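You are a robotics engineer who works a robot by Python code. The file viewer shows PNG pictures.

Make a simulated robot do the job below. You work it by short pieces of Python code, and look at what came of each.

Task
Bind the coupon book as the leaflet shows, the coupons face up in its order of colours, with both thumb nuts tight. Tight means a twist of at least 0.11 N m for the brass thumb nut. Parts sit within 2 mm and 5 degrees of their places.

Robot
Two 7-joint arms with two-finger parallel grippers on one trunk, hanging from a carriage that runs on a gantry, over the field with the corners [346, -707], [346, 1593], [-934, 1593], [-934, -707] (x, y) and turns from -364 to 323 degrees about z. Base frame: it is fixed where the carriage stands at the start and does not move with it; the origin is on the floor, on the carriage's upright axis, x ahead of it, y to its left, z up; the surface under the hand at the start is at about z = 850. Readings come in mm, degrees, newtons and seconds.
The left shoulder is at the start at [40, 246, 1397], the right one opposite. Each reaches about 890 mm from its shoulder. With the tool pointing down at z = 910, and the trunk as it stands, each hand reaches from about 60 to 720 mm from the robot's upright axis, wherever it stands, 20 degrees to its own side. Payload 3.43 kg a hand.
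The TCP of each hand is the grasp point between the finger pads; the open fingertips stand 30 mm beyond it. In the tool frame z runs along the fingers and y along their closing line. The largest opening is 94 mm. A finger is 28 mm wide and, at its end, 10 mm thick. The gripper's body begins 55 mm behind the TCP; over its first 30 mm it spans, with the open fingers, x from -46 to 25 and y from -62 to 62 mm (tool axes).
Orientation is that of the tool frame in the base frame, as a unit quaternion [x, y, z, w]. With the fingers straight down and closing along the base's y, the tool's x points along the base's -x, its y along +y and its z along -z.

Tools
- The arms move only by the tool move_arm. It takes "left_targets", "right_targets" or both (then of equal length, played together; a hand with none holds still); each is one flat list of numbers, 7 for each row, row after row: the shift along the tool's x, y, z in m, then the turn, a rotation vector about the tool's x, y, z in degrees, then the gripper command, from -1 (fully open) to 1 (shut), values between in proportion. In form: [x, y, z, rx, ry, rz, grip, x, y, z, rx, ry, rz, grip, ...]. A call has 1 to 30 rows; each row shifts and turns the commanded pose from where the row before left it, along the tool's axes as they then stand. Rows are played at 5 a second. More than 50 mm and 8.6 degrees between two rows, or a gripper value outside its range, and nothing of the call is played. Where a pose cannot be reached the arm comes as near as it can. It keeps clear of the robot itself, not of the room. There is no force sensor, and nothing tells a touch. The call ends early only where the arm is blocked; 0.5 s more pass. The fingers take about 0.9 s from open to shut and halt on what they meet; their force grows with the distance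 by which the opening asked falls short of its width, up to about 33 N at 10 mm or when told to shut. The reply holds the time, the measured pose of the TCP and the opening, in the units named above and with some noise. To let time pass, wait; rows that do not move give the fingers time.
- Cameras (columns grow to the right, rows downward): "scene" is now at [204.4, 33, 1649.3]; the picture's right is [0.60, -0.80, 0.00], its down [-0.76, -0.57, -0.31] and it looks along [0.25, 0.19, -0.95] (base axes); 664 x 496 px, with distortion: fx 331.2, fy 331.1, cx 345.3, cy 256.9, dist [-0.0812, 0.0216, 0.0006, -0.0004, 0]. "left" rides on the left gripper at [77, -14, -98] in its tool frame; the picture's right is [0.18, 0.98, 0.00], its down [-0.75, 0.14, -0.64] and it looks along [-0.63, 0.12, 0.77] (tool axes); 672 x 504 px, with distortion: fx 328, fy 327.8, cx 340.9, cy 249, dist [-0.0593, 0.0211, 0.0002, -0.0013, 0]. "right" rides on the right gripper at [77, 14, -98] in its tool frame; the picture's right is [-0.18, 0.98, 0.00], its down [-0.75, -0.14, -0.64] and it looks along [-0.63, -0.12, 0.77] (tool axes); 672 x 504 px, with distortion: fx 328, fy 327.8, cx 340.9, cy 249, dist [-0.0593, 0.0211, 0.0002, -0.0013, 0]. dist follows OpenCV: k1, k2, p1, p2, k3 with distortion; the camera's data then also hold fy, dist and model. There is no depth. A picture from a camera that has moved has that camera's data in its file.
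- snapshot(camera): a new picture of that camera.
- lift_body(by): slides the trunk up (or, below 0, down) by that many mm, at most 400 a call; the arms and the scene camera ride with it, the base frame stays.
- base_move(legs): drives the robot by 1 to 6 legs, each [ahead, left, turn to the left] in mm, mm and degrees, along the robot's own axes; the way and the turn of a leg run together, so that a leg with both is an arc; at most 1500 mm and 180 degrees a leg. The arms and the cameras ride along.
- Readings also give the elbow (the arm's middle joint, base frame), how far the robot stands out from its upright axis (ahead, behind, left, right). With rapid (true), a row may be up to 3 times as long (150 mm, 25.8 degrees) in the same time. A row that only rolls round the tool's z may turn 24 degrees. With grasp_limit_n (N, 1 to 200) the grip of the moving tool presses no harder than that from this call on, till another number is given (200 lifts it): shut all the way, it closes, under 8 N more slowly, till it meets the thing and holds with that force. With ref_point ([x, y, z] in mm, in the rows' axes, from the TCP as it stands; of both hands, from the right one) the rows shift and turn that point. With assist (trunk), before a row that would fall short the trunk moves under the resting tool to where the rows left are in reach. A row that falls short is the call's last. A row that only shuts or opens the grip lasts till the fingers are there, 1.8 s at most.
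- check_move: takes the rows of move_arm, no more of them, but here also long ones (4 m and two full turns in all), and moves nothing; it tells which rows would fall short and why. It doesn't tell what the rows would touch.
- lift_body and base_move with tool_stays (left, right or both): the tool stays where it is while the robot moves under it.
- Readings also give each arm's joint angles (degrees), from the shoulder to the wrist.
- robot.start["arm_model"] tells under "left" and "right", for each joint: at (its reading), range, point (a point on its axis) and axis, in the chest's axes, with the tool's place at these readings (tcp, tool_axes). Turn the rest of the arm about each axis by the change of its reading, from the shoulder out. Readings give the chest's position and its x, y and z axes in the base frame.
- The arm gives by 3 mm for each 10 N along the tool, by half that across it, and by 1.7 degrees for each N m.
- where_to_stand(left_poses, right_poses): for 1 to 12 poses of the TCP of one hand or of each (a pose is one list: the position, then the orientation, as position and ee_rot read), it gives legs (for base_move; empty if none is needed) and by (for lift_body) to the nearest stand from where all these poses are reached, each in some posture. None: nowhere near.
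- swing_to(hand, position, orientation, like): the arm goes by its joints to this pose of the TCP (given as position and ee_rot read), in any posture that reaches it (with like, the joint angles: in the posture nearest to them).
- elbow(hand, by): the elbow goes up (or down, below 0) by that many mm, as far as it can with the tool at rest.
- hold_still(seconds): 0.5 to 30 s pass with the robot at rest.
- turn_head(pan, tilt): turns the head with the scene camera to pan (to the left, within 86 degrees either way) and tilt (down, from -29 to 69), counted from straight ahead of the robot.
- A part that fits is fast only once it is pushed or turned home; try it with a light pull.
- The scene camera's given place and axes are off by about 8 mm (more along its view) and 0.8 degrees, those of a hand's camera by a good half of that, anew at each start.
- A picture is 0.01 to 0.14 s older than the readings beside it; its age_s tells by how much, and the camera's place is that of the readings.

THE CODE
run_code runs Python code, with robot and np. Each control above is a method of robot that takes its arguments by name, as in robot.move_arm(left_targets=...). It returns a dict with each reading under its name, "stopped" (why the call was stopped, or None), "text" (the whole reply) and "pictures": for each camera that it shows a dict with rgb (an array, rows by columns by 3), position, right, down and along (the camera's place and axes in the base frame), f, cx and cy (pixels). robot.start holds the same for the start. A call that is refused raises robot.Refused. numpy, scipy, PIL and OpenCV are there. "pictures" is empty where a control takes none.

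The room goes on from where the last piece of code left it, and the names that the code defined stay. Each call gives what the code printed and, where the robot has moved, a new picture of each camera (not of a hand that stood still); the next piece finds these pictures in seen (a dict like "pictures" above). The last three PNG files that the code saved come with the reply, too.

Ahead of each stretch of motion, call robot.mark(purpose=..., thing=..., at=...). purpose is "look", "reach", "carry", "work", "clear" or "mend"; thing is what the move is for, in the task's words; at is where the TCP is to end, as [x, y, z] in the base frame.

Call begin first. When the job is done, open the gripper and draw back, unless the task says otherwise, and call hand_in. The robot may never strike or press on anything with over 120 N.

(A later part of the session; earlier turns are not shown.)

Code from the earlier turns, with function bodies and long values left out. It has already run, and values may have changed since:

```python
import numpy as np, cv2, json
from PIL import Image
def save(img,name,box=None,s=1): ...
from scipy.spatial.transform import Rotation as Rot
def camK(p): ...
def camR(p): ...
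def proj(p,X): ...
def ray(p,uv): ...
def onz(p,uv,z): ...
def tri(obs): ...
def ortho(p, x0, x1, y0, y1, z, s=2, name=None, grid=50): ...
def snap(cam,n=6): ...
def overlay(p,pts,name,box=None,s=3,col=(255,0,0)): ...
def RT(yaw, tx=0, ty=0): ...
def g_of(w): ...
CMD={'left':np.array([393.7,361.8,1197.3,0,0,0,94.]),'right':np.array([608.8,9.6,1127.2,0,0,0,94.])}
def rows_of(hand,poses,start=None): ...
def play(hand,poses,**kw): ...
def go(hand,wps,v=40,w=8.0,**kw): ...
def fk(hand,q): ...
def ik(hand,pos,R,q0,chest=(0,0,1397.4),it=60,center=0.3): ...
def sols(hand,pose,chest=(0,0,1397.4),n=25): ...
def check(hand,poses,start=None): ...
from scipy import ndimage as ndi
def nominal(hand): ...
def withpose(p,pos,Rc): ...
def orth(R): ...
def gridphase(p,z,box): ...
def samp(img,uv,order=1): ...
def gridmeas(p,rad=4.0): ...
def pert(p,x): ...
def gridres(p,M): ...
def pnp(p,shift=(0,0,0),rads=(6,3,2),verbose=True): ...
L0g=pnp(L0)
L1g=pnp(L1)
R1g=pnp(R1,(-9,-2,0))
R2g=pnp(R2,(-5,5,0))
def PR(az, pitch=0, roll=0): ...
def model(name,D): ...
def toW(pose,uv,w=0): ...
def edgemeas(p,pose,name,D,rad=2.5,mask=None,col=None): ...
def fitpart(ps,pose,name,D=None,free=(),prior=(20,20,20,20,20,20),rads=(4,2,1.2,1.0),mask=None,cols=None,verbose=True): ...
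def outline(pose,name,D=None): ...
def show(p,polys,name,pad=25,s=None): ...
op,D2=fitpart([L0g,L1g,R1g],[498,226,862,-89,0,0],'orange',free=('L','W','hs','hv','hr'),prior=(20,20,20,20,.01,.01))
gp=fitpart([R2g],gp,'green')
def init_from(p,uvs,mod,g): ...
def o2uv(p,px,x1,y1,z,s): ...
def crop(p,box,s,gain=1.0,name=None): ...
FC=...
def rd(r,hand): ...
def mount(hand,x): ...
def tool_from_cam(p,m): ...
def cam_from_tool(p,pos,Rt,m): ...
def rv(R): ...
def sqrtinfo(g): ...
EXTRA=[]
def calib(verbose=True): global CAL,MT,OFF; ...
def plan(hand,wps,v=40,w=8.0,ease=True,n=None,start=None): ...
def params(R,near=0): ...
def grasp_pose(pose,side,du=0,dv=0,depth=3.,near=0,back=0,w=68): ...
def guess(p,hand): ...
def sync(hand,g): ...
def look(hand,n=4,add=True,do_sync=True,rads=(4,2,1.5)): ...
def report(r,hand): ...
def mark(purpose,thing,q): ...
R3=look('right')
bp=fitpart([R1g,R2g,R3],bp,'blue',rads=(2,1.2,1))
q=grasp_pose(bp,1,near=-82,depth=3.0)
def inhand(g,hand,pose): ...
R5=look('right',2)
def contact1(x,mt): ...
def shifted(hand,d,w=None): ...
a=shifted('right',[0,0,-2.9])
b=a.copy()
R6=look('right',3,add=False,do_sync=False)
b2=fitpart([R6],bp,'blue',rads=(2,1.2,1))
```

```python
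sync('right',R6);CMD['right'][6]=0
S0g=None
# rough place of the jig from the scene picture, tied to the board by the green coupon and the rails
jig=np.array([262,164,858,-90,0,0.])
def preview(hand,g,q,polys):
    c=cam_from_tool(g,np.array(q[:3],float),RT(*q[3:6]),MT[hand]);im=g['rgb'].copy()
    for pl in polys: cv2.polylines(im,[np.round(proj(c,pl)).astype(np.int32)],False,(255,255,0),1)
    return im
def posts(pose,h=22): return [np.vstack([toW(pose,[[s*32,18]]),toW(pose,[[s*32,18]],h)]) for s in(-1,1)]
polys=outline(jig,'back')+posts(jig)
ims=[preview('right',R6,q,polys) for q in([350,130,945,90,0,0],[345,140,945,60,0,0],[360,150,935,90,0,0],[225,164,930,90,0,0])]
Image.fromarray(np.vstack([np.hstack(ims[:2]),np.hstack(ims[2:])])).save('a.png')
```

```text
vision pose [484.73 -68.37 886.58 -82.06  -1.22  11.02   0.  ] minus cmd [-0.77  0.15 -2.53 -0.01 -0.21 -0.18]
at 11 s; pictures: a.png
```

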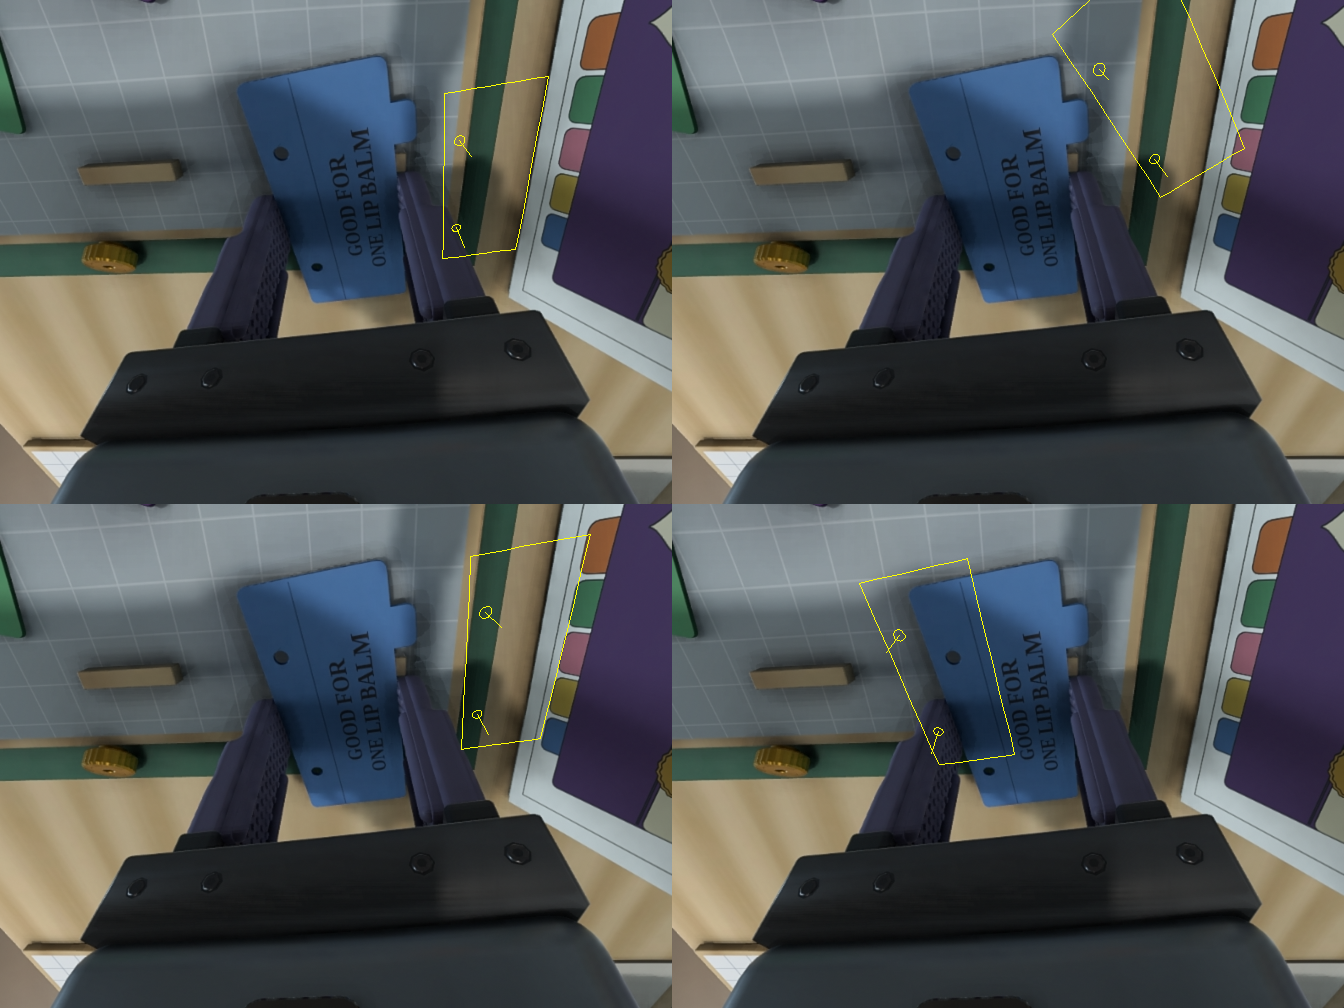

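```python
mark('carry','blue coupon',[262,164,888])
a=shifted('right',[0,0,-22]);
pl=plan('right',[a,[465,-45,935,-55,0,3,0],[354,138,935,80,0,0,0]],v=30,w=8.2)
print(len(pl));res=check('right',list(pl)+[[262,164,925,90,0,0,0],[262,164,887,90,0,0,0]])
if 'every row' in res['text']:
    r=play('right',pl)
    R7=look('right',5)
    ortho(R7,215,320,85,245,858,8,'a.png',10)
```

```text
22
every row is in reach
right t 16.0 stopped None pos [353.69 139.02 934.08] err [-0.3  1.  -0.9] rerr [ 0.31 -0.19  0.3 ] grip 53.4 J [8.7, -7.3, -24.8, 84.4, -30.9, -95.8, -22.9] elbow [59.5, -50.2, 1124.3] chest z 1452.1
n 75 73 rms 0.133 dpos [-1.01 -0.17 -0.46] drot [-0.03 -0.03  0.  ] sd [0.08 0.06 0.06 0.02 0.02 0.01]
vision pose [354.24 137.66 934.61  79.71   0.37  -0.07   0.  ] minus cmd [ 0.24 -0.34 -0.39 -0.29  0.37 -0.07]
at 16 s; pictures: scene, right, a.png
```

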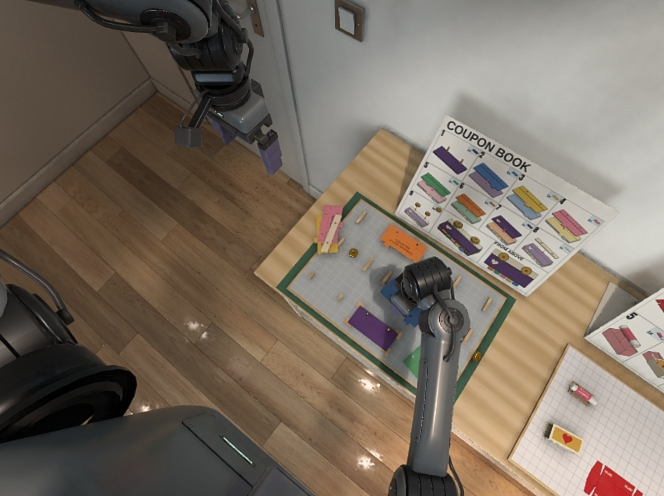

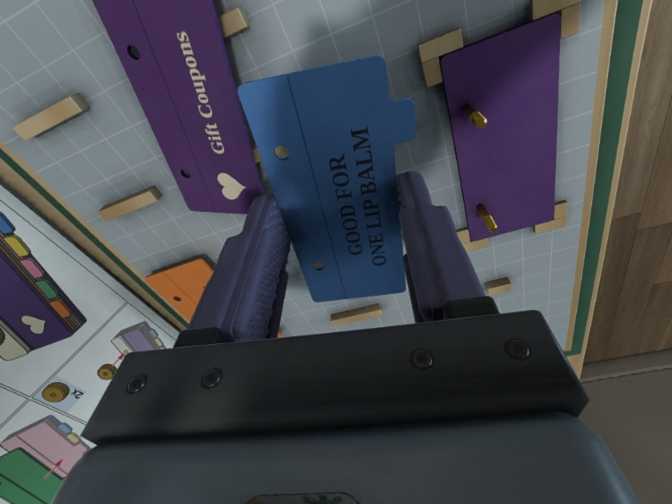

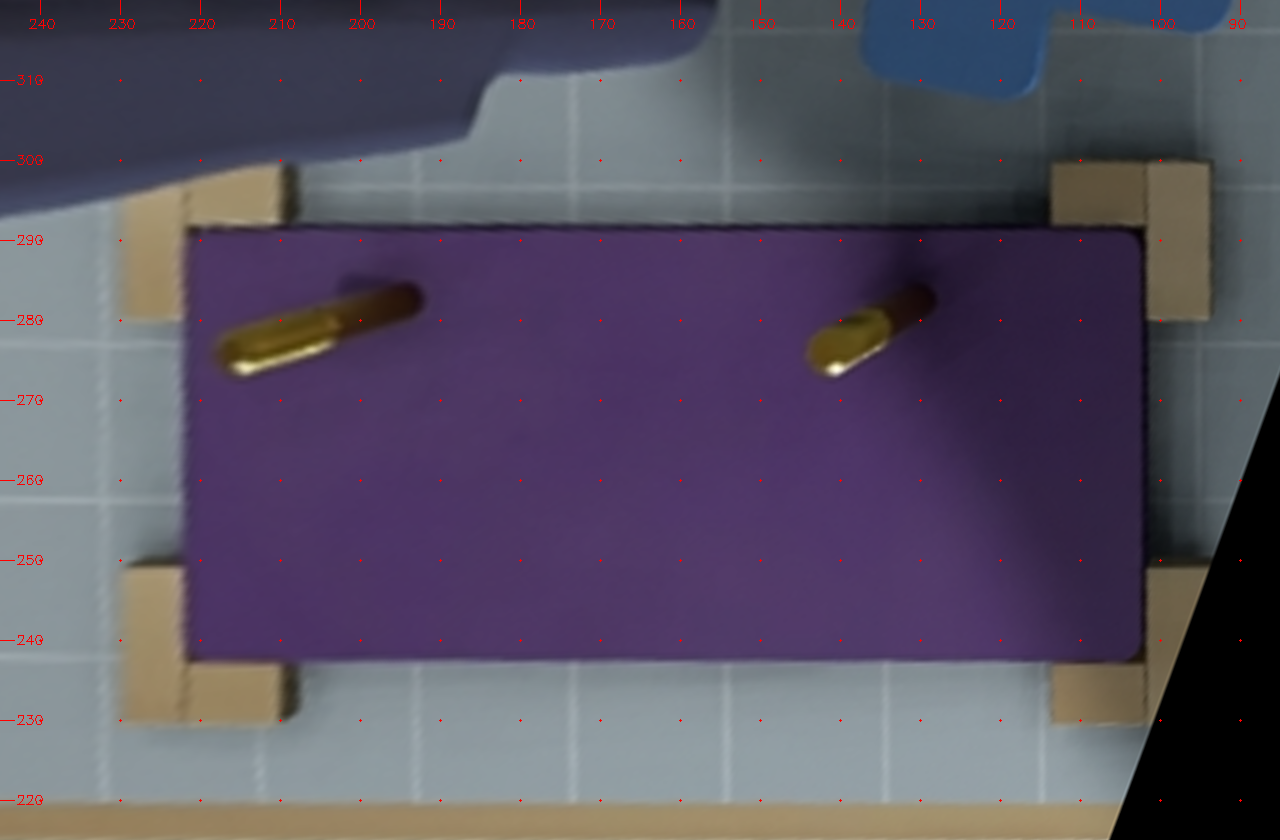

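```python
calib()
noholes=lambda m,uv:m[4]==2
jp=fitpart([R7],[264.5,162.2,857.5,-90,0,0],'back',mask=noholes,prior=(5,5,5,5,.01,.01),rads=(2,1.2,1))
jp2=fitpart([R7],[264.5,162.2,857.5,-90,0,0],'back',mask=lambda m,uv:m[4]==2 or (m[4]==0 and abs(m[0])>44) or (m[4]==1 and abs(m[1])>13),prior=(5,5,5,5,.01,.01),rads=(2,1.2,1))
print(toW(jp,[[32,18],[-32,18]]))
def cyl(c,r,z0,z1,p):
    a=np.linspace(0,2*np.pi,25);out=[np.c_[c[0]+r*np.cos(a),c[1]+r*np.sin(a),np.full(25,z)] for z in(z0,z1)]
    d=np.array(c[:2])-p['position'][:2];n=np.array([-d[1],d[0]])/np.linalg.norm(d)*r
    out+=[np.array([[c[0]+s*n[0],c[1]+s*n[1],z0],[c[0]+s*n[0],c[1]+s*n[1],z1]]) for s in(-1,1)]
    return out
PP=toW(jp,[[32,18],[-32,18]])
overlay(R7,cyl(PP[0],2.25,jp[2],jp[2]+21,R7),'a.png',(450,90,505,140),16)
overlay(R7,cyl(PP[1],2.25,jp[2],jp[2]+21,R7),'b.png',(460,190,515,240),16)
def held_guess(hand,g,ih):
    pos,R=tool_from_cam(g,MT[hand]);t,Rp=ih
    e=Rot.from_matrix(R@Rp).as_euler('ZYX',degrees=True);return np.r_[pos+R@t,e]
ih=inhand(R6,'right',b2)
b3=fitpart([R7],held_guess('right',R7,ih),'blue',rads=(2,1.2,1));ih=inhand(R7,'right',b3)
show(R7,outline(b3,'blue'),'c.png')
```

```text
left [ 394.  362. 1196.] [ 0.54 -0.21 -1.31] [-0.08  0.02  0.01] [ 0.04 -1.23 -0.22] [ 0.01 -0.03 -0.06]
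left [ 332.  501. 1251.] [ 0.7  -0.19 -0.22] [-0.01  0.01  0.03] [-0.66 -0.44 -1.  ] [0.04 0.   0.01]
right [ 549.  151. 1181.] [-0.48  0.93 -0.5 ] [-0.03  0.04  0.  ] [-0.09 -0.39 -0.25] [ 0.05 -0.01  0.17]
right [ 485.   15. 1033.] [-0.73  0.38  0.41] [ 0.05  0.05 -0.09] [-0.35 -0.29  0.74] [-0.01 -0.06  0.05]
right [493. -73. 914.] [0.4  1.05 0.37] [ 0.02 -0.04 -0.06] [0.09 1.   0.8 ] [ 0.03  0.08 -0.08]
right [490. -68. 890.] [0.59 0.91 0.67] [ 0.03 -0.05  0.01] [ 0.21 -0.51  0.21] [-0.04  0.08  0.09]
right [490. -68. 890.] [-0.45 -1.2   0.05] [-0.08  0.06 -0.07] [ 0.24 -0.38  0.27] [ 0.05 -0.02  0.01]
right [359. 138. 938.] [ 0.93 -0.07  0.49] [ 0.    0.03 -0.03] [-0.58  1.06 -0.52] [ 0.1   0.03 -0.04]
right fingers [-0.49 -0.41  0.08 -0.03  0.29  0.2   0.15 -0.07  0.16 -0.3  -0.13  0.18 -0.36 -0.01 -0.15  0.27  0.55  0.07]
left fingers [ 0.4   0.05  0.04 -0.05 -0.6  -0.13 -0.4  -0.3 ]
R [ 5.02  2.66 -0.66  0.46  0.06 -0.01] [0.21 0.12 0.19 0.03 0.04 0.05]
L [ 0.7   0.63 -0.49  0.1  -0.7  -0.09] [0.27 0.2  0.32 0.05 0.06 0.06]
board [4.68 0.47 3.77 0.04] [0.21 0.2  0.26 0.05] finger [13.71 29.43  0.87] [0.08 0.24 0.1 ]
back [264.12 162.33 857.75 -89.99   0.     0.  ] {} n [80] mad 0.16 sd [0.04 0.06 0.11 0.05 0.01 0.01]
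back [264.07 162.33 857.56 -89.97   0.     0.  ] {} n [56] mad 0.1 sd [0.06 0.06 0.14 0.05 0.01 0.01]
[[282.13 130.33 857.75]
 [282.11 194.33 857.75]]
in hand: centre [ 0.68 -0.06 26.35] rot [-0.58  0.46  0.21]
blue [ 354.44  137.32  907.   -100.33    0.04    0.02] {} n [96] mad 0.15 sd [0.04 0.05 0.11 0.04 0.08 0.2 ]
in hand: centre [ 0.46 -0.05 27.56] rot [-0.34  0.06  0.03]
at 16 s; pictures: a.png, b.png, c.png
```

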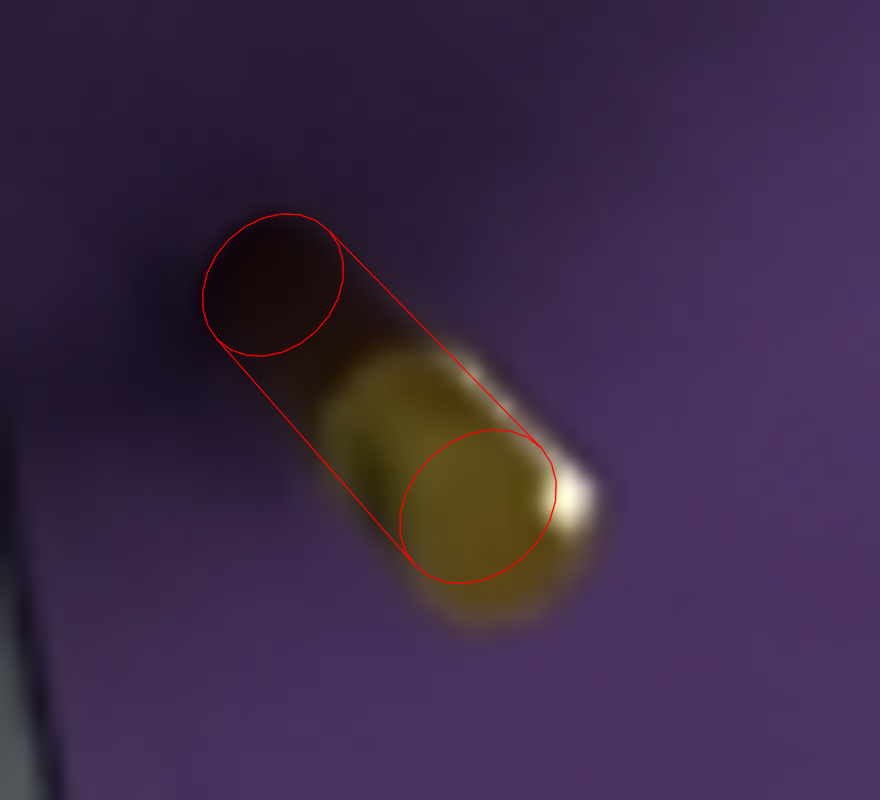

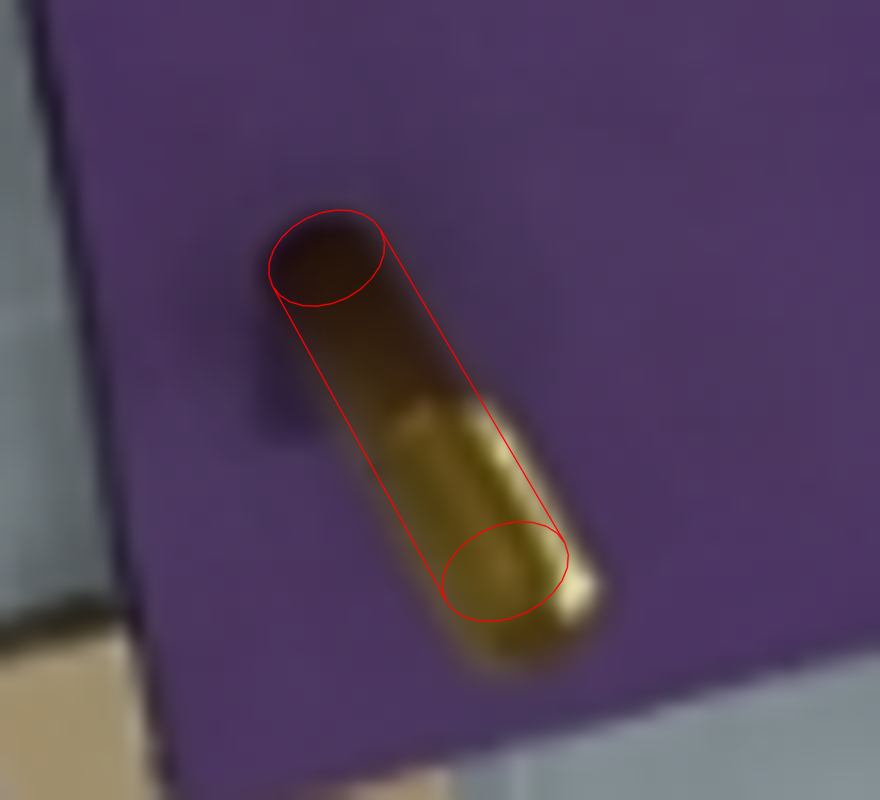

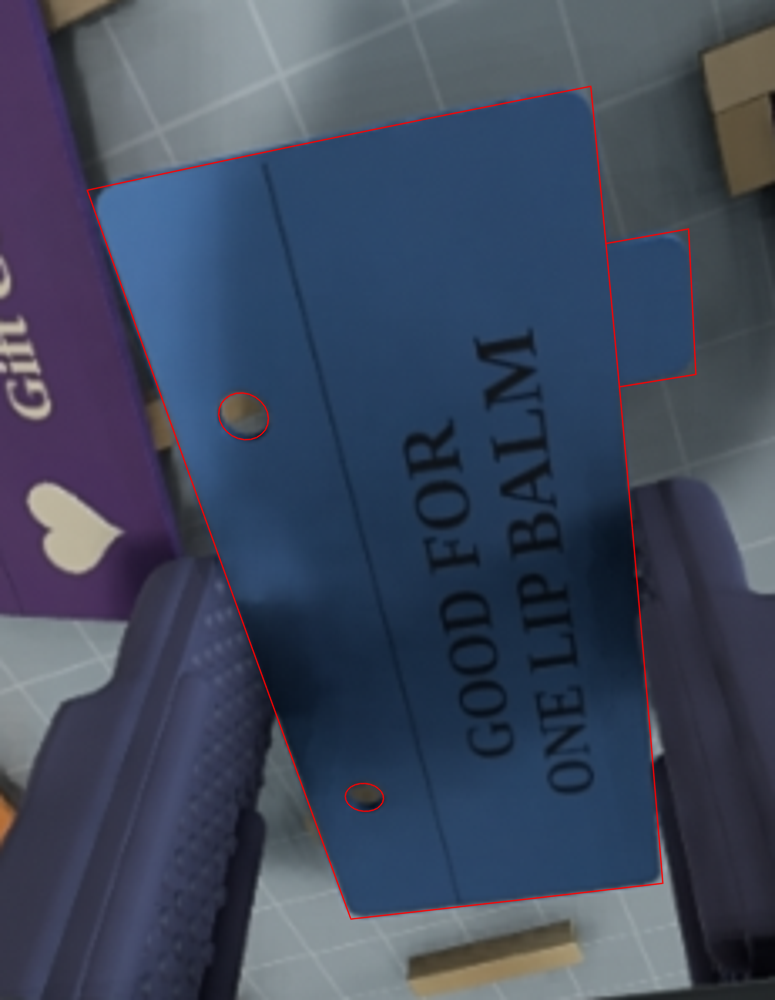

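```python
GAM=2.2
def edgemeas(p,pose,name,D,rad=2.5,mask=None,col=None):
    m=model(name,D);rgb=p['rgb'].astype(float);out=[]
    key='sp%g'%GAM
    if key not in p: p[key]=[ndi.spline_filter(rgb[...,c],3) for c in range(3)]
    sp=p[key]
    c0=proj(p,toW(pose,m));c1=proj(p,toW(pose,m[:,:2]+.3*m[:,2:4]));ct=proj(p,toW(pose,m[:,:2]+.3*np.c_[-m[:,3],m[:,2]]))
    tg=ct-c0;tg/=np.linalg.norm(tg,axis=1,keepdims=True);n=np.c_[tg[:,1],-tg[:,0]];sc=np.sum((c1-c0)*n,1)/.3;n*=np.sign(sc)[:,None];sc=np.abs(sc)
    ins=[]
    for i in range(len(m)):
        R_=max((rad if m[i,4]<2 else min(rad,2.2))*sc[i],1.6);t=np.arange(-R_-1.5,R_+1.5,.2)
        a=np.array([-1.,0,1])*(1 if m[i,4]<2 else .3)
        uv=c0[i]+t[:,None,None]*n[i]+a[None,:,None]*tg[i]
        if uv[...,0].min()<1 or uv[...,0].max()>670 or uv[...,1].min()<1 or uv[...,1].max()>335: continue
        if mask is not None and mask(m[i],c0[i]): continue
        pr=np.stack([ndi.map_coordinates(s_,[uv[...,1],uv[...,0]],order=3,prefilter=False).mean(1) for s_ in sp],1).clip(0,None)
        gr=np.linalg.norm(ndi.gaussian_filter1d(pr,2,axis=0,order=1,mode='nearest'),axis=1)*5
        pk=[j for j in range(6,len(t)-6) if gr[j]>=gr[j-1] and gr[j]>gr[j+1] and gr[j]>max(4,.3*gr.max())]
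        if not pk: continue
        j=pk[0]
        gl=np.linalg.norm(ndi.gaussian_filter1d((pr/255)**GAM,2,axis=0,order=1,mode='nearest'),axis=1)
        k=j-4+np.argmax(gl[j-4:j+5])
        if abs(k-j)==4: continue
        o=t[k]+.2*.5*(gl[k-1]-gl[k+1])/(gl[k-1]-2*gl[k]+gl[k+1])
        out.append(np.r_[i,c0[i]+o*n[i],n[i]]);ins.append(pr[max(j-9,0)])
    if not out: return np.zeros((0,5))
    out=np.array(out);ins=np.array(ins);ch=(ins+3)/(ins+3).sum(1,keepdims=True)
    ref=np.median(ch,0) if col is None else (np.array(col)+3.)/(np.array(col)+3.).sum()
    return out[np.linalg.norm(ch-ref,axis=1)<.04]
DIM=dict(L=120,W=54.,hs=32.,hv=18.,hr=3.)
for GAM in(1,2.2):
    print('gamma',GAM)
    fitpart([R2g],gp,'green',rads=(1.5,1));fitpart([R2g],gp,'green',rads=(1.5,1),free=('L','W','hr'))
    fitpart([L0g,L1g,R1g],op,'orange',rads=(1.5,1),free=('L','W','hr'))
    fitpart([R1g,R2g,R3,R5],bp,'blue',rads=(1.5,1),free=('L','W','hr','hs','hv'))
    for g,b in((R5,bp),(R6,b2),(R7,b3)):
        x=fitpart([g],b,'blue',rads=(1.5,1),verbose=False);inhand(g,'right',x)
        x,d=fitpart([g],b,'blue',rads=(1.5,1),verbose=False,free=('L','W','hr'));inhand(g,'right',x);print('    ',{k:round(float(v),2) for k,v in d.items()})
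```

```text
gamma 1
green [293.58  16.86 854.8  -13.07   0.03  -0.03] {} n [97] mad 0.08 sd [0.23 0.11 0.37 0.06 0.13 0.17]
green [294.66  17.37 856.57 -12.95  -0.21  -0.32] {'L': np.float64(119.45), 'W': np.float64(53.5), 'hr': np.float64(2.97)} n [97] mad 0.06 sd [0.36 0.17 0.59 0.08 0.19 0.22 0.21 0.16 0.04]
orange [497.09 227.27 863.76 -88.52   0.16   0.33] {'L': np.float64(120.04), 'W': np.float64(54.35), 'hr': np.float64(2.73)} n [102, 99, 72] mad 0.09 sd [0.05 0.04 0.13 0.06 0.12 0.33 0.1  0.12 0.04]
blue [485.38 -62.59 860.27  98.03 -11.16  -1.57] {'L': np.float64(119.93), 'W': np.float64(54.13), 'hr': np.float64(2.95), 'hs': np.float64(31.96), 'hv': np.float64(18.08)} n [102, 102, 101, 102] mad 0.13 sd [0.02 0.07 0.13 0.03 0.09 0.12 0.18 0.05 0.02 0.06 0.04]
in hand: centre [ 0.42  0.23 26.1 ] rot [-0.82  0.25  0.07]
in hand: centre [ 0.46  0.23 26.11] rot [-0.83  0.16  0.05]
     {'L': 119.85, 'W': 54.04, 'hs': 32.0, 'hv': 18.0, 'hr': 3.0}
in hand: centre [ 0.6  -0.08 26.42] rot [-0.58  0.52  0.23]
in hand: centre [ 0.56 -0.1  26.55] rot [-0.58  0.42  0.21]
     {'L': 119.96, 'W': 54.1, 'hs': 32.0, 'hv': 18.0, 'hr': 2.99}
in hand: centre [ 0.47 -0.06 27.58] rot [-0.34  0.12  0.07]
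in hand: centre [ 0.54 -0.02 27.31] rot [-0.25  0.44  0.15]
     {'L': 120.35, 'W': 53.8, 'hs': 32.0, 'hv': 18.0, 'hr': 3.04}
gamma 2.2
green [293.68  16.9  855.15 -13.04  -0.09  -0.02] {} n [96] mad 0.09 sd [0.22 0.11 0.37 0.06 0.13 0.17]
green [294.74  17.4  856.84 -12.94  -0.26  -0.47] {'L': np.float64(119.39), 'W': np.float64(53.45), 'hr': np.float64(3.1)} n [96] mad 0.06 sd [0.34 0.16 0.56 0.08 0.18 0.23 0.2  0.16 0.04]
orange [497.01 227.25 864.17 -88.56  -0.04  -0.23] {'L': np.float64(119.7), 'W': np.float64(54.09), 'hr': np.float64(3.08)} n [101, 99, 72] mad 0.09 sd [0.05 0.04 0.12 0.06 0.13 0.31 0.11 0.12 0.04]
blue [485.32 -62.62 860.36  98.01 -11.16  -1.78] {'L': np.float64(119.91), 'W': np.float64(53.98), 'hr': np.float64(3.12), 'hs': np.float64(31.97), 'hv': np.float64(18.04)} n [97, 102, 102, 102] mad 0.11 sd [0.02 0.07 0.12 0.03 0.09 0.13 0.17 0.05 0.02 0.06 0.03]
in hand: centre [ 0.29  0.18 26.41] rot [-0.6   0.06  0.06]
in hand: centre [ 0.42  0.2  26.17] rot [-0.76  0.13  0.07]
     {'L': 119.84, 'W': 53.9, 'hs': 32.0, 'hv': 18.0, 'hr': 3.11}
in hand: centre [ 0.48 -0.14 26.61] rot [-0.53  0.34  0.22]
in hand: centre [ 0.45 -0.16 26.68] rot [-0.67  0.33  0.22]
     {'L': 120.05, 'W': 54.04, 'hs': 32.0, 'hv': 18.0, 'hr': 3.12}
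in hand: centre [ 0.3  -0.04 27.68] rot [-0.13  0.03  0.13]
in hand: centre [ 0.37  0.01 27.55] rot [0.03 0.19 0.14]
     {'L': 120.35, 'W': 53.86, 'hs': 32.0, 'hv': 18.0, 'hr': 3.02}
at 16 s; pictures: none, as the robot has not moved
```

```python
GAM=2.2
jmask=lambda m,uv:m[4]==2 or (m[4]==0 and abs(m[0])>44) or (m[4]==1 and abs(m[1])>13)
jp=fitpart([R7],jp2,'back',mask=jmask,prior=(5,5,5,5,.01,.01),rads=(1.5,1));PP=toW(jp,[[32,18],[-32,18]]);print(PP)
b3=fitpart([R7],b3,'blue',rads=(1.5,1));ih=inhand(R7,'right',b3)
def place_pose(hand,ih,pose,w=0):
    t,Rp=ih;R=PR(*pose[3:6])@Rp.T
    return np.r_[pose[:3]-R@t,params(R,CMD[hand][3]),w]
def book(z): return np.r_[jp[:2],z,jp[3],0,0]
sync('right',R7)
q=place_pose('right',ih,book(887));print(q)
r=go('right',[q+[12,-2,9,-1,0,0,0],q],v=25)
R8=look('right')
def state(hand,g,name,ih,mask=None,img='a.png',D=None,rads=(2,1.2,1),prior=(3,3,3,3,3,3)):
    b=fitpart([g],held_guess(hand,g,ih),name,rads=rads,mask=mask,D=D,prior=prior);ih=inhand(g,hand,b)
    hv=(D or DIM)['hv'];H=toW(b,[[32,hv],[-32,hv]]);print('holes minus posts',(H-PP)[:,:2].ravel(),'z',H[:,2])
    if img: show(g,outline(b,name,D),img)
    return b,ih
b4,ih=state('right',R8,'blue',ih)
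```

```text
back [264.01 162.52 857.57 -89.99   0.     0.  ] {} n [56] mad 0.08 sd [0.05 0.06 0.12 0.05 0.01 0.01]
[[282.02 130.52 857.57]
 [282.   194.52 857.58]]
blue [ 354.46  137.48  906.89 -100.42    0.07    0.22] {} n [92] mad 0.19 sd [0.04 0.05 0.11 0.04 0.08 0.2 ]
in hand: centre [ 0.3  -0.04 27.68] rot [-0.13  0.03  0.13]
vision pose [354.29 137.77 934.56  79.71   0.36  -0.09   0.  ] minus cmd [ 0.05  0.11 -0.05 -0.01 -0.01 -0.02]
[263.91 162.81 914.68  90.14   0.13  -0.03   0.  ]
right t 17.4 stopped None pos [264.82 164.83 914.33] err [ 0.9  2.  -0.3] rerr [-0.05 -0.22 -0.34] grip 53.4 J [0.2, -3.3, -34.4, 91.8, -34.0, -94.5, -21.7] elbow [7.8, -72.5, 1113.6] chest z 1452.2
n 83 75 rms 0.08 dpos [-0.06 -0.82 -0.19] drot [-0.   -0.1   0.07] sd [0.06 0.09 0.11 0.03 0.02 0.01]
vision pose [265.01 164.44 914.71  90.51   0.13  -0.18   0.  ] minus cmd [ 1.1   1.64  0.04  0.36 -0.   -0.15]
blue [265.11 163.9  887.31 -89.47   0.12  -0.09] {} n [97] mad 0.2 sd [0.04 0.05 0.13 0.04 0.09 0.2 ]
in hand: centre [ 0.63 -0.04 27.4 ] rot [-0.22  0.06 -0.03]
holes minus posts [1.39 1.55 0.81 1.55] z [887.22 887.35]
at 17 s; pictures: scene, right, a.png
```

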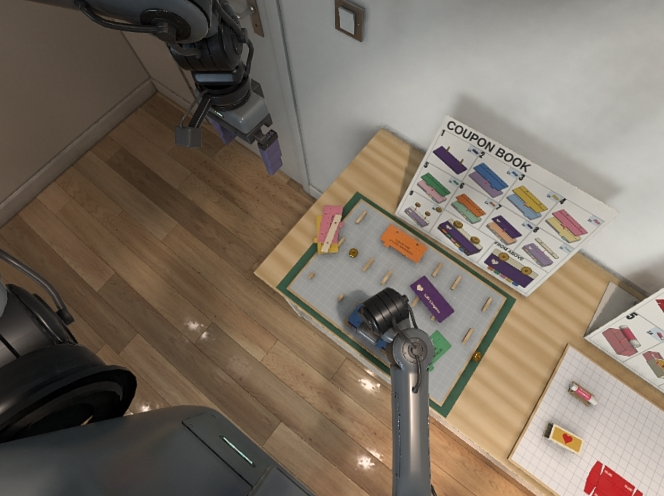

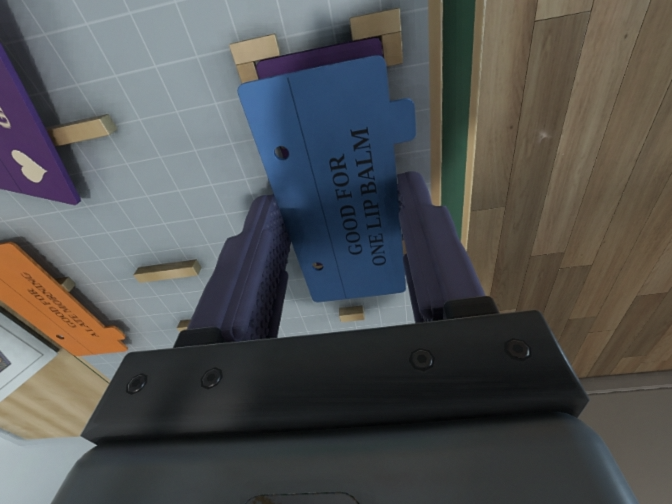

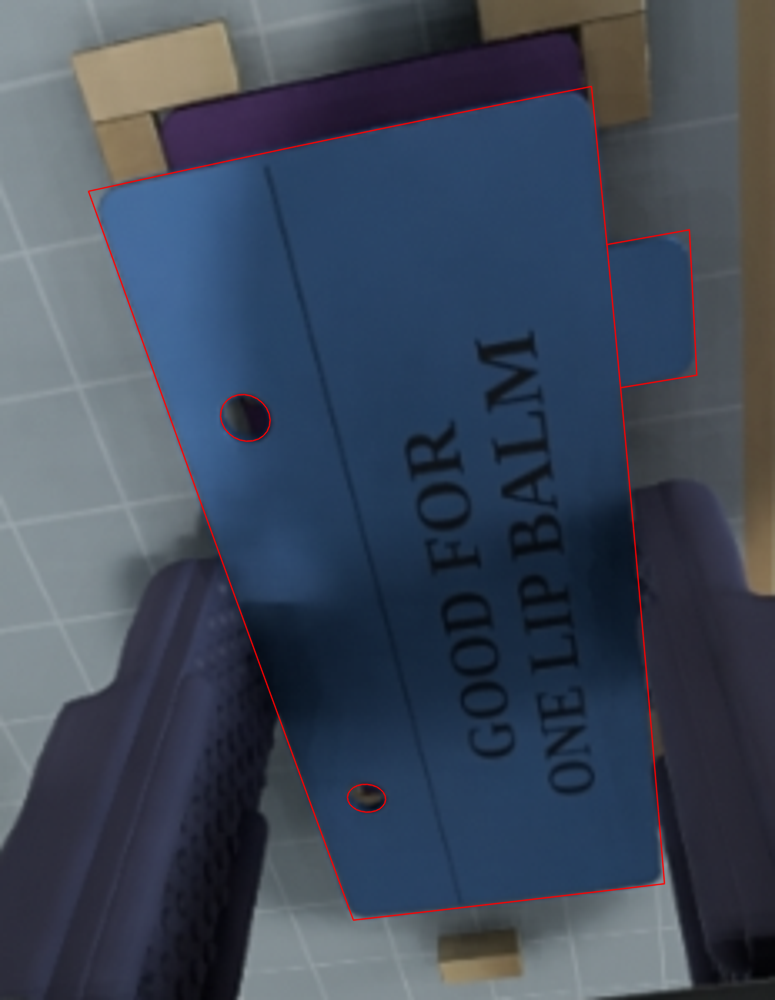

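```python
q=place_pose('right',ih,book(884.8))
r=play('right',[q,q])
R9=look('right',3)
b4,ih=state('right',R9,'blue',ih,img=None)
def holes_img(g,b,name='a.png',top=881.5,D=None):
    ims=[]
    for k,s in enumerate((1,-1)):
        uv=proj(g,toW(b,[[s*32,(D or DIM)['hv']]]))[0].round().astype(int)
        box=(uv[0]-16,uv[1]-16,uv[0]+16,uv[1]+16)
        g2=dict(g);g2['rgb']=np.clip(g['rgb']*1.8,0,255).astype(np.uint8)
        overlay(g2,cyl(PP[k],2.5,top-.5,top,g)[1:2],'t.png',box,18);ims.append(np.array(Image.open('t.png')))
    import os;os.remove('t.png')
    Image.fromarray(np.hstack(ims)).save(name)
holes_img(R9,b4)
```

```text
right t 18.0 stopped None pos [264.32 162.83 912.63] err [ 0.5 -0.3  0.4] rerr [-0.22 -0.1   0.15] grip 53.4 J [-0.1, -2.9, -34.4, 91.9, -33.8, -94.0, -21.4] elbow [4.6, -75.2, 1112.9] chest z 1452.1
n 82 77 rms 0.097 dpos [-0.57 -1.98 -0.79] drot [ 0.1  -0.11 -0.01] sd [0.06 0.09 0.1  0.03 0.02 0.01]
vision pose [263.4  162.07 911.93  89.94   0.04  -0.19   0.  ] minus cmd [-0.47 -1.05 -0.27 -0.04 -0.18 -0.13]
blue [263.46 161.52 884.59 -90.06   0.03  -0.27] {} n [91] mad 0.18 sd [0.03 0.05 0.11 0.04 0.08 0.21]
in hand: centre [ 0.64 -0.03 27.34] rot [-0.32  0.16 -0.  ]
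holes minus posts [-0.59 -1.02 -0.51 -1.02] z [884.48 884.52]
at 18 s; pictures: scene, a.png
```

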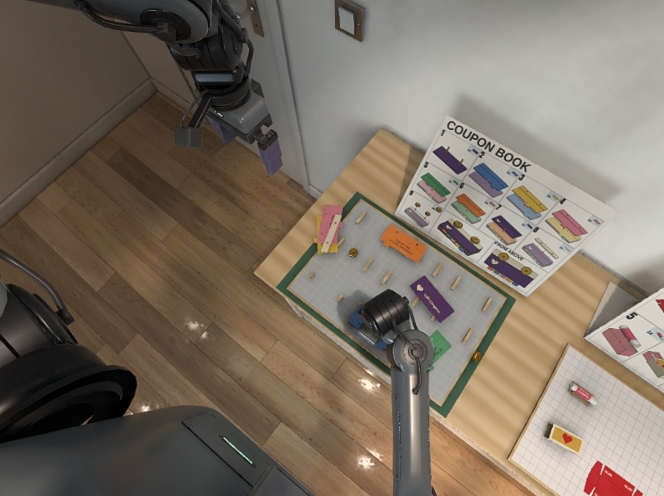

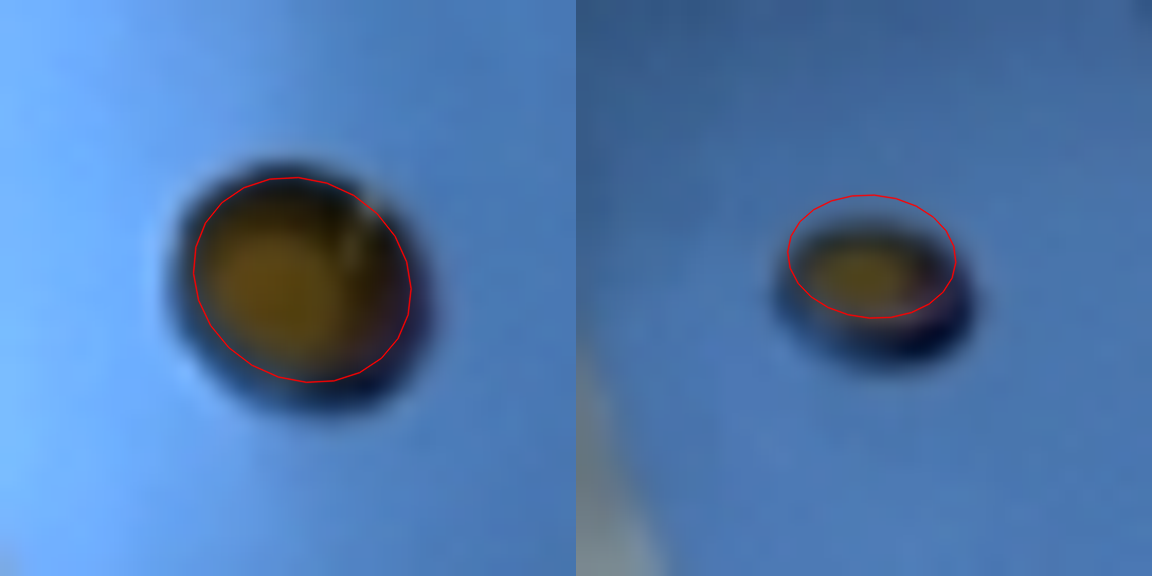

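```python
qs=[place_pose('right',ih,book(z)) for z in(884.6,884.2,882.8,881,879)]
r=play('right',qs)
R10=look('right',3)
b4,ih2=state('right',R10,'blue',ih,mask=noholes,img='b.png')
holes_img(R10,b4)
```

```text
right t 19.2 stopped None pos [262.52 162.33 907.63] err [-1.3 -0.7  1.3] rerr [0.09 0.4  0.17] grip 53.4 J [0.6, -2.2, -35.8, 91.0, -33.3, -93.1, -20.5] elbow [12.9, -78.3, 1115.3] chest z 1452.1
n 83 76 rms 0.068 dpos [ 0.76  0.13 -0.04] drot [ 0.03 -0.01 -0.03] sd [0.05 0.09 0.08 0.03 0.02 0.01]
vision pose [262.93 162.81 906.71  89.94   0.33   0.2    0.  ] minus cmd [-0.89 -0.27  0.38 -0.07  0.01  0.35]
blue [263.16 162.04 879.38 -90.09  -0.3   -0.05] {} n [64] mad 0.12 sd [0.03 0.05 0.12 0.04 0.09 0.22]
in hand: centre [ 0.67 -0.07 27.34] rot [-0.38  0.1   0.03]
holes minus posts [-0.91 -0.5  -0.8  -0.5 ] z [879.53 879.2 ]
at 19 s; pictures: scene, right, b.png, a.png
```

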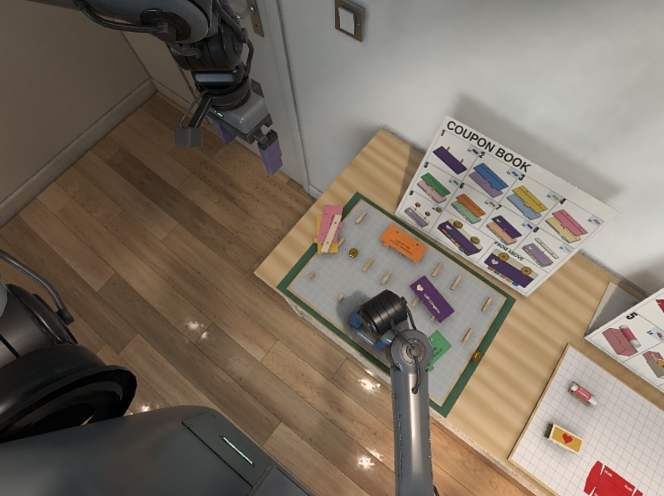

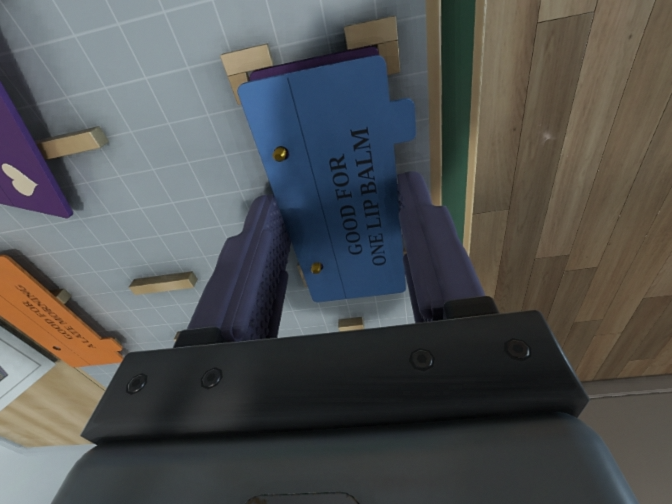

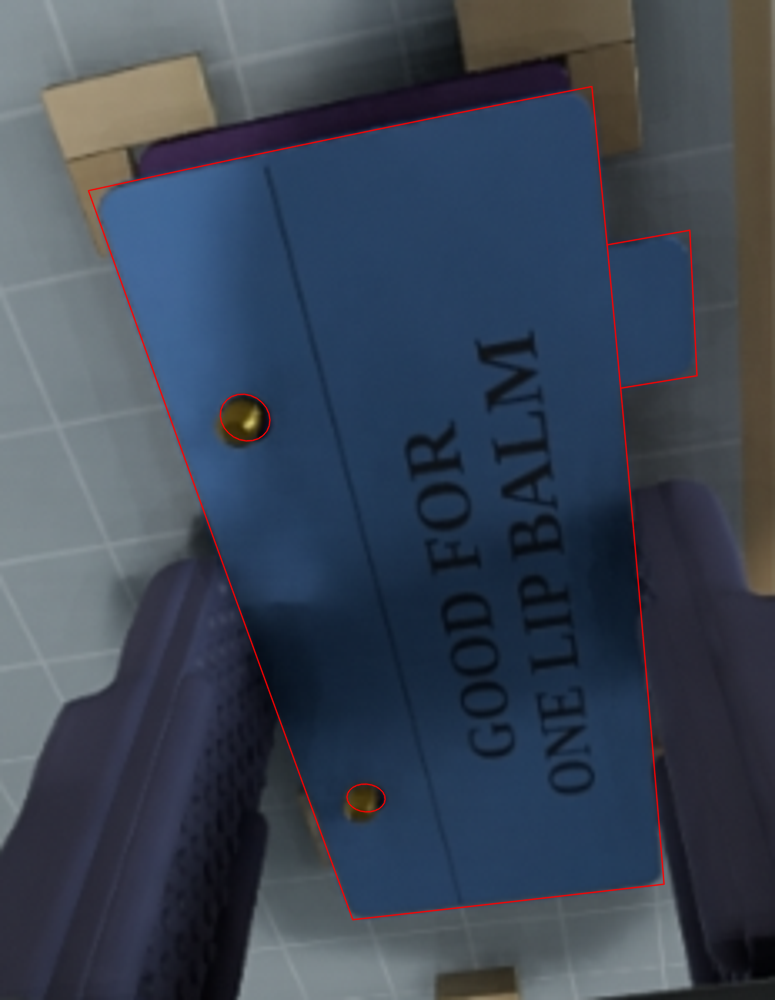

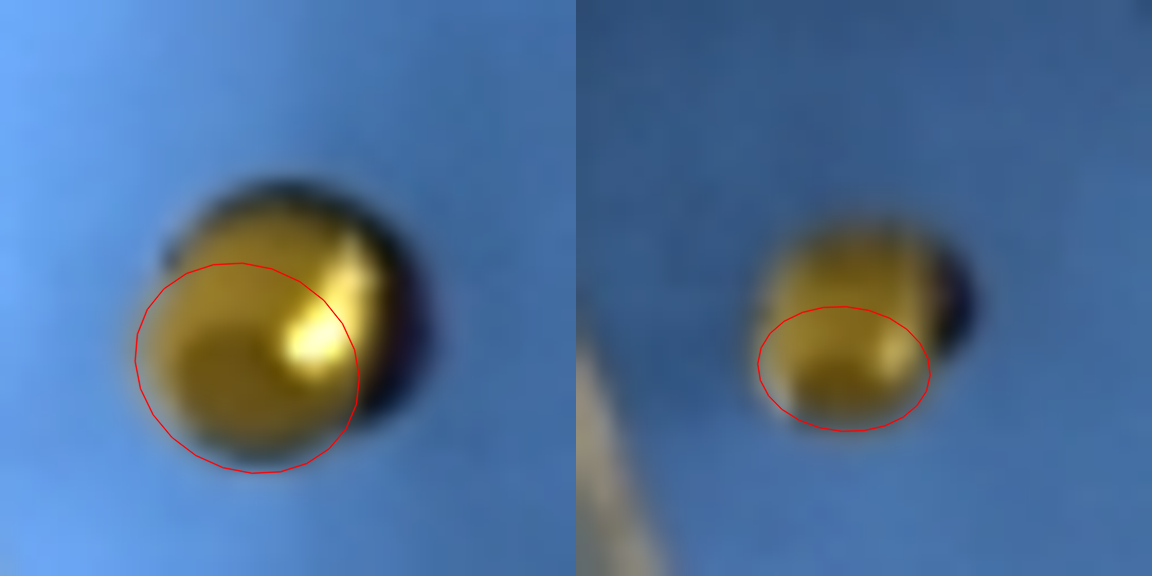

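```python
qs=[place_pose('right',ih,book(z))+[-.3,-.1,0,0,0,0,0] for z in(876,871,866,862.5,861,861)]
r=play('right',qs)
R11=look('right',3)
b4,ih2=state('right',R11,'blue',ih,mask=noholes,img=None)
overlay(R11,cyl(PP[0],2.5,861,882,R11)+cyl(PP[1],2.5,861,882,R11),'a.png',(230,130,340,320),6)
```

```text
right t 20.7 stopped None pos [264.32 161.13 889.33] err [ 0.8 -1.8  1. ] rerr [ 0.09 -0.09  0.09] grip 53.4 J [1.7, -0.9, -37.1, 88.1, -32.6, -89.4, -19.8] elbow [16.4, -82.4, 1113.9] chest z 1452.1
n 68 63 rms 0.045 dpos [-0.17  0.26 -1.03] drot [ 0.08 -0.11  0.05] sd [0.05 0.08 0.07 0.03 0.01 0.01]
vision pose [263.92 161.99 888.54  89.93   0.39  -0.24   0.  ] minus cmd [ 0.4  -0.99  0.2  -0.09  0.08 -0.08]
blue [264.22 161.8  860.76 -90.14   0.17   0.17] {} n [57] mad 0.17 sd [0.04 0.07 0.21 0.05 0.16 0.29]
in hand: centre [ 0.3  -0.11 27.78] rot [-0.23  0.07  0.07]
holes minus posts [ 0.12 -0.76  0.3  -0.76] z [860.72 860.91]
at 21 s; pictures: scene, right, a.png
```

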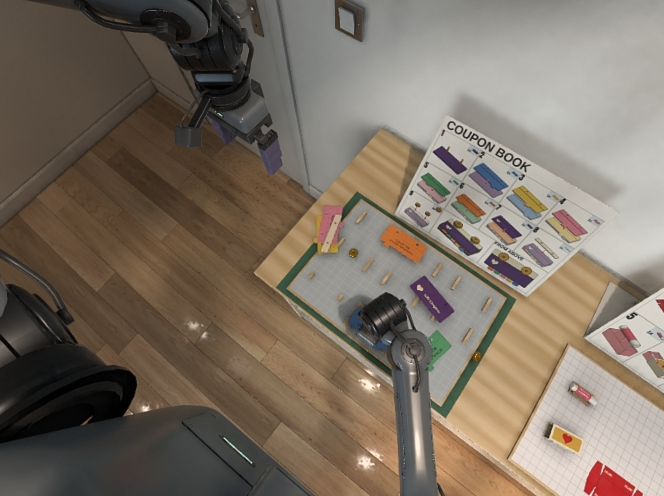

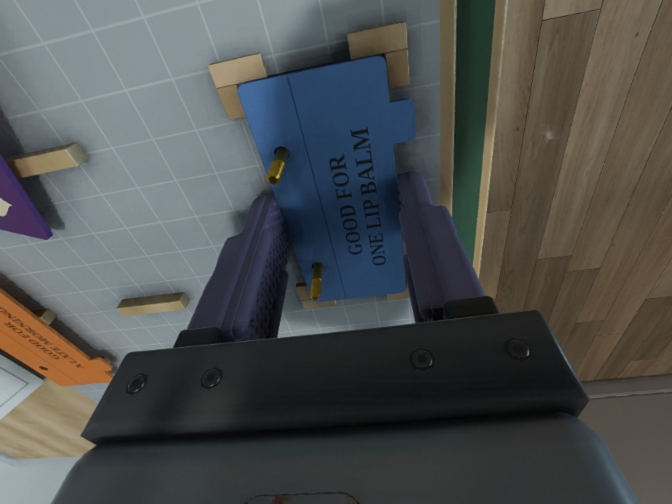

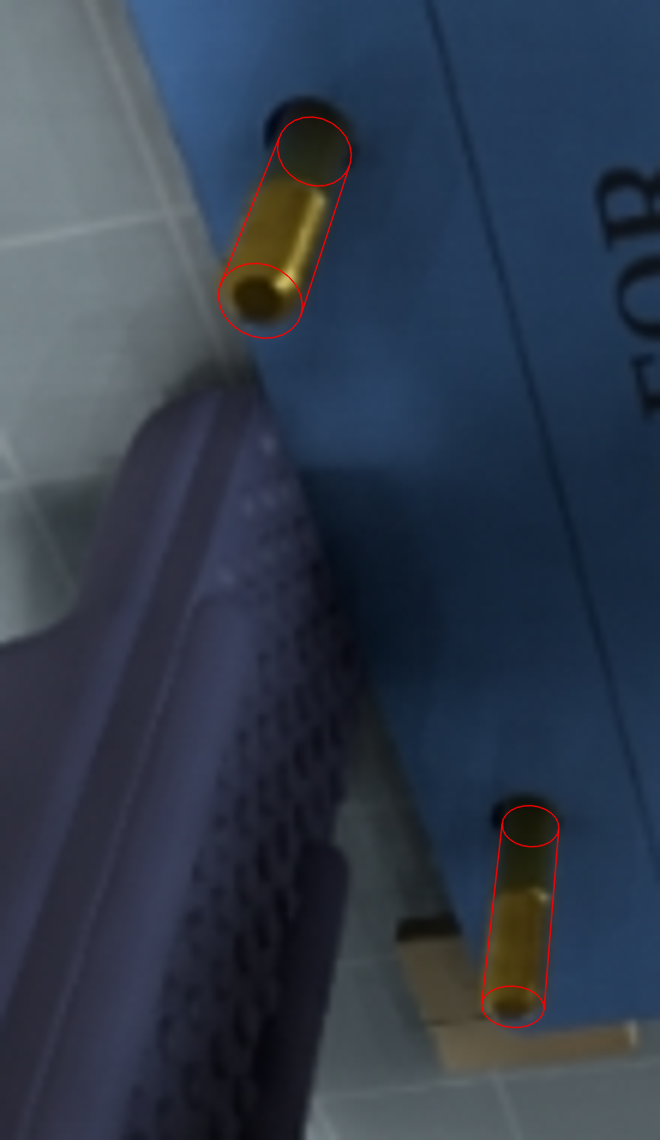

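```python
print(tri([(R11,(208.7,65.5)),(R10,(220.5,53.6)),(R7,(418.3,44.3))]))
mark('clear','blue coupon',[330,-60,980])
a=CMD['right']+[0,.4,-.3,0,0,0,0];b=a.copy();b[6]=68
r=play('right',[a,b,b+[0,0,8,0,0,0,0],b+[0,0,25,0,0,0,0],b+[0,0,40,0,0,0,0]])
R12=look('right',3)
b5=fitpart([R12],book(859.6),'blue',mask=lambda m,uv:m[4]==2,rads=(2,1.2,1))
show(R12,outline(b5,'blue')+cyl(PP[0],2.5,860,882,R12)+cyl(PP[1],2.5,860,882,R12),'a.png')
```

```text
(array([299.12,  93.94, 856.84]), [1.009696895574561, 0.7639961032037458, 0.11523010530064268])
right t 22.4 stopped None pos [262.72 162.33 928.23] err [-1.2 -0.1 -0. ] rerr [ 0.01 -0.   -0.07] grip 68.5 J [-1.1, -3.7, -33.5, 94.7, -34.2, -96.4, -22.0] elbow [-0.1, -68.8, 1115.4] chest z 1452.1
n 116 107 rms 0.08 dpos [ 0.54 -1.12  0.12] drot [ 0.01 -0.01  0.09] sd [0.05 0.09 0.08 0.02 0.01 0.01]
vision pose [262.83 162.16 927.6   89.98   0.44  -0.32  68.  ] minus cmd [-1.09 -0.22 -0.64  0.06  0.05 -0.08]
blue [265.1  162.34 859.54 -89.98   0.31   0.26] {} n [70] mad 0.16 sd [0.04 0.07 0.28 0.06 0.22 0.36]
at 22 s; pictures: scene, right, a.png
```

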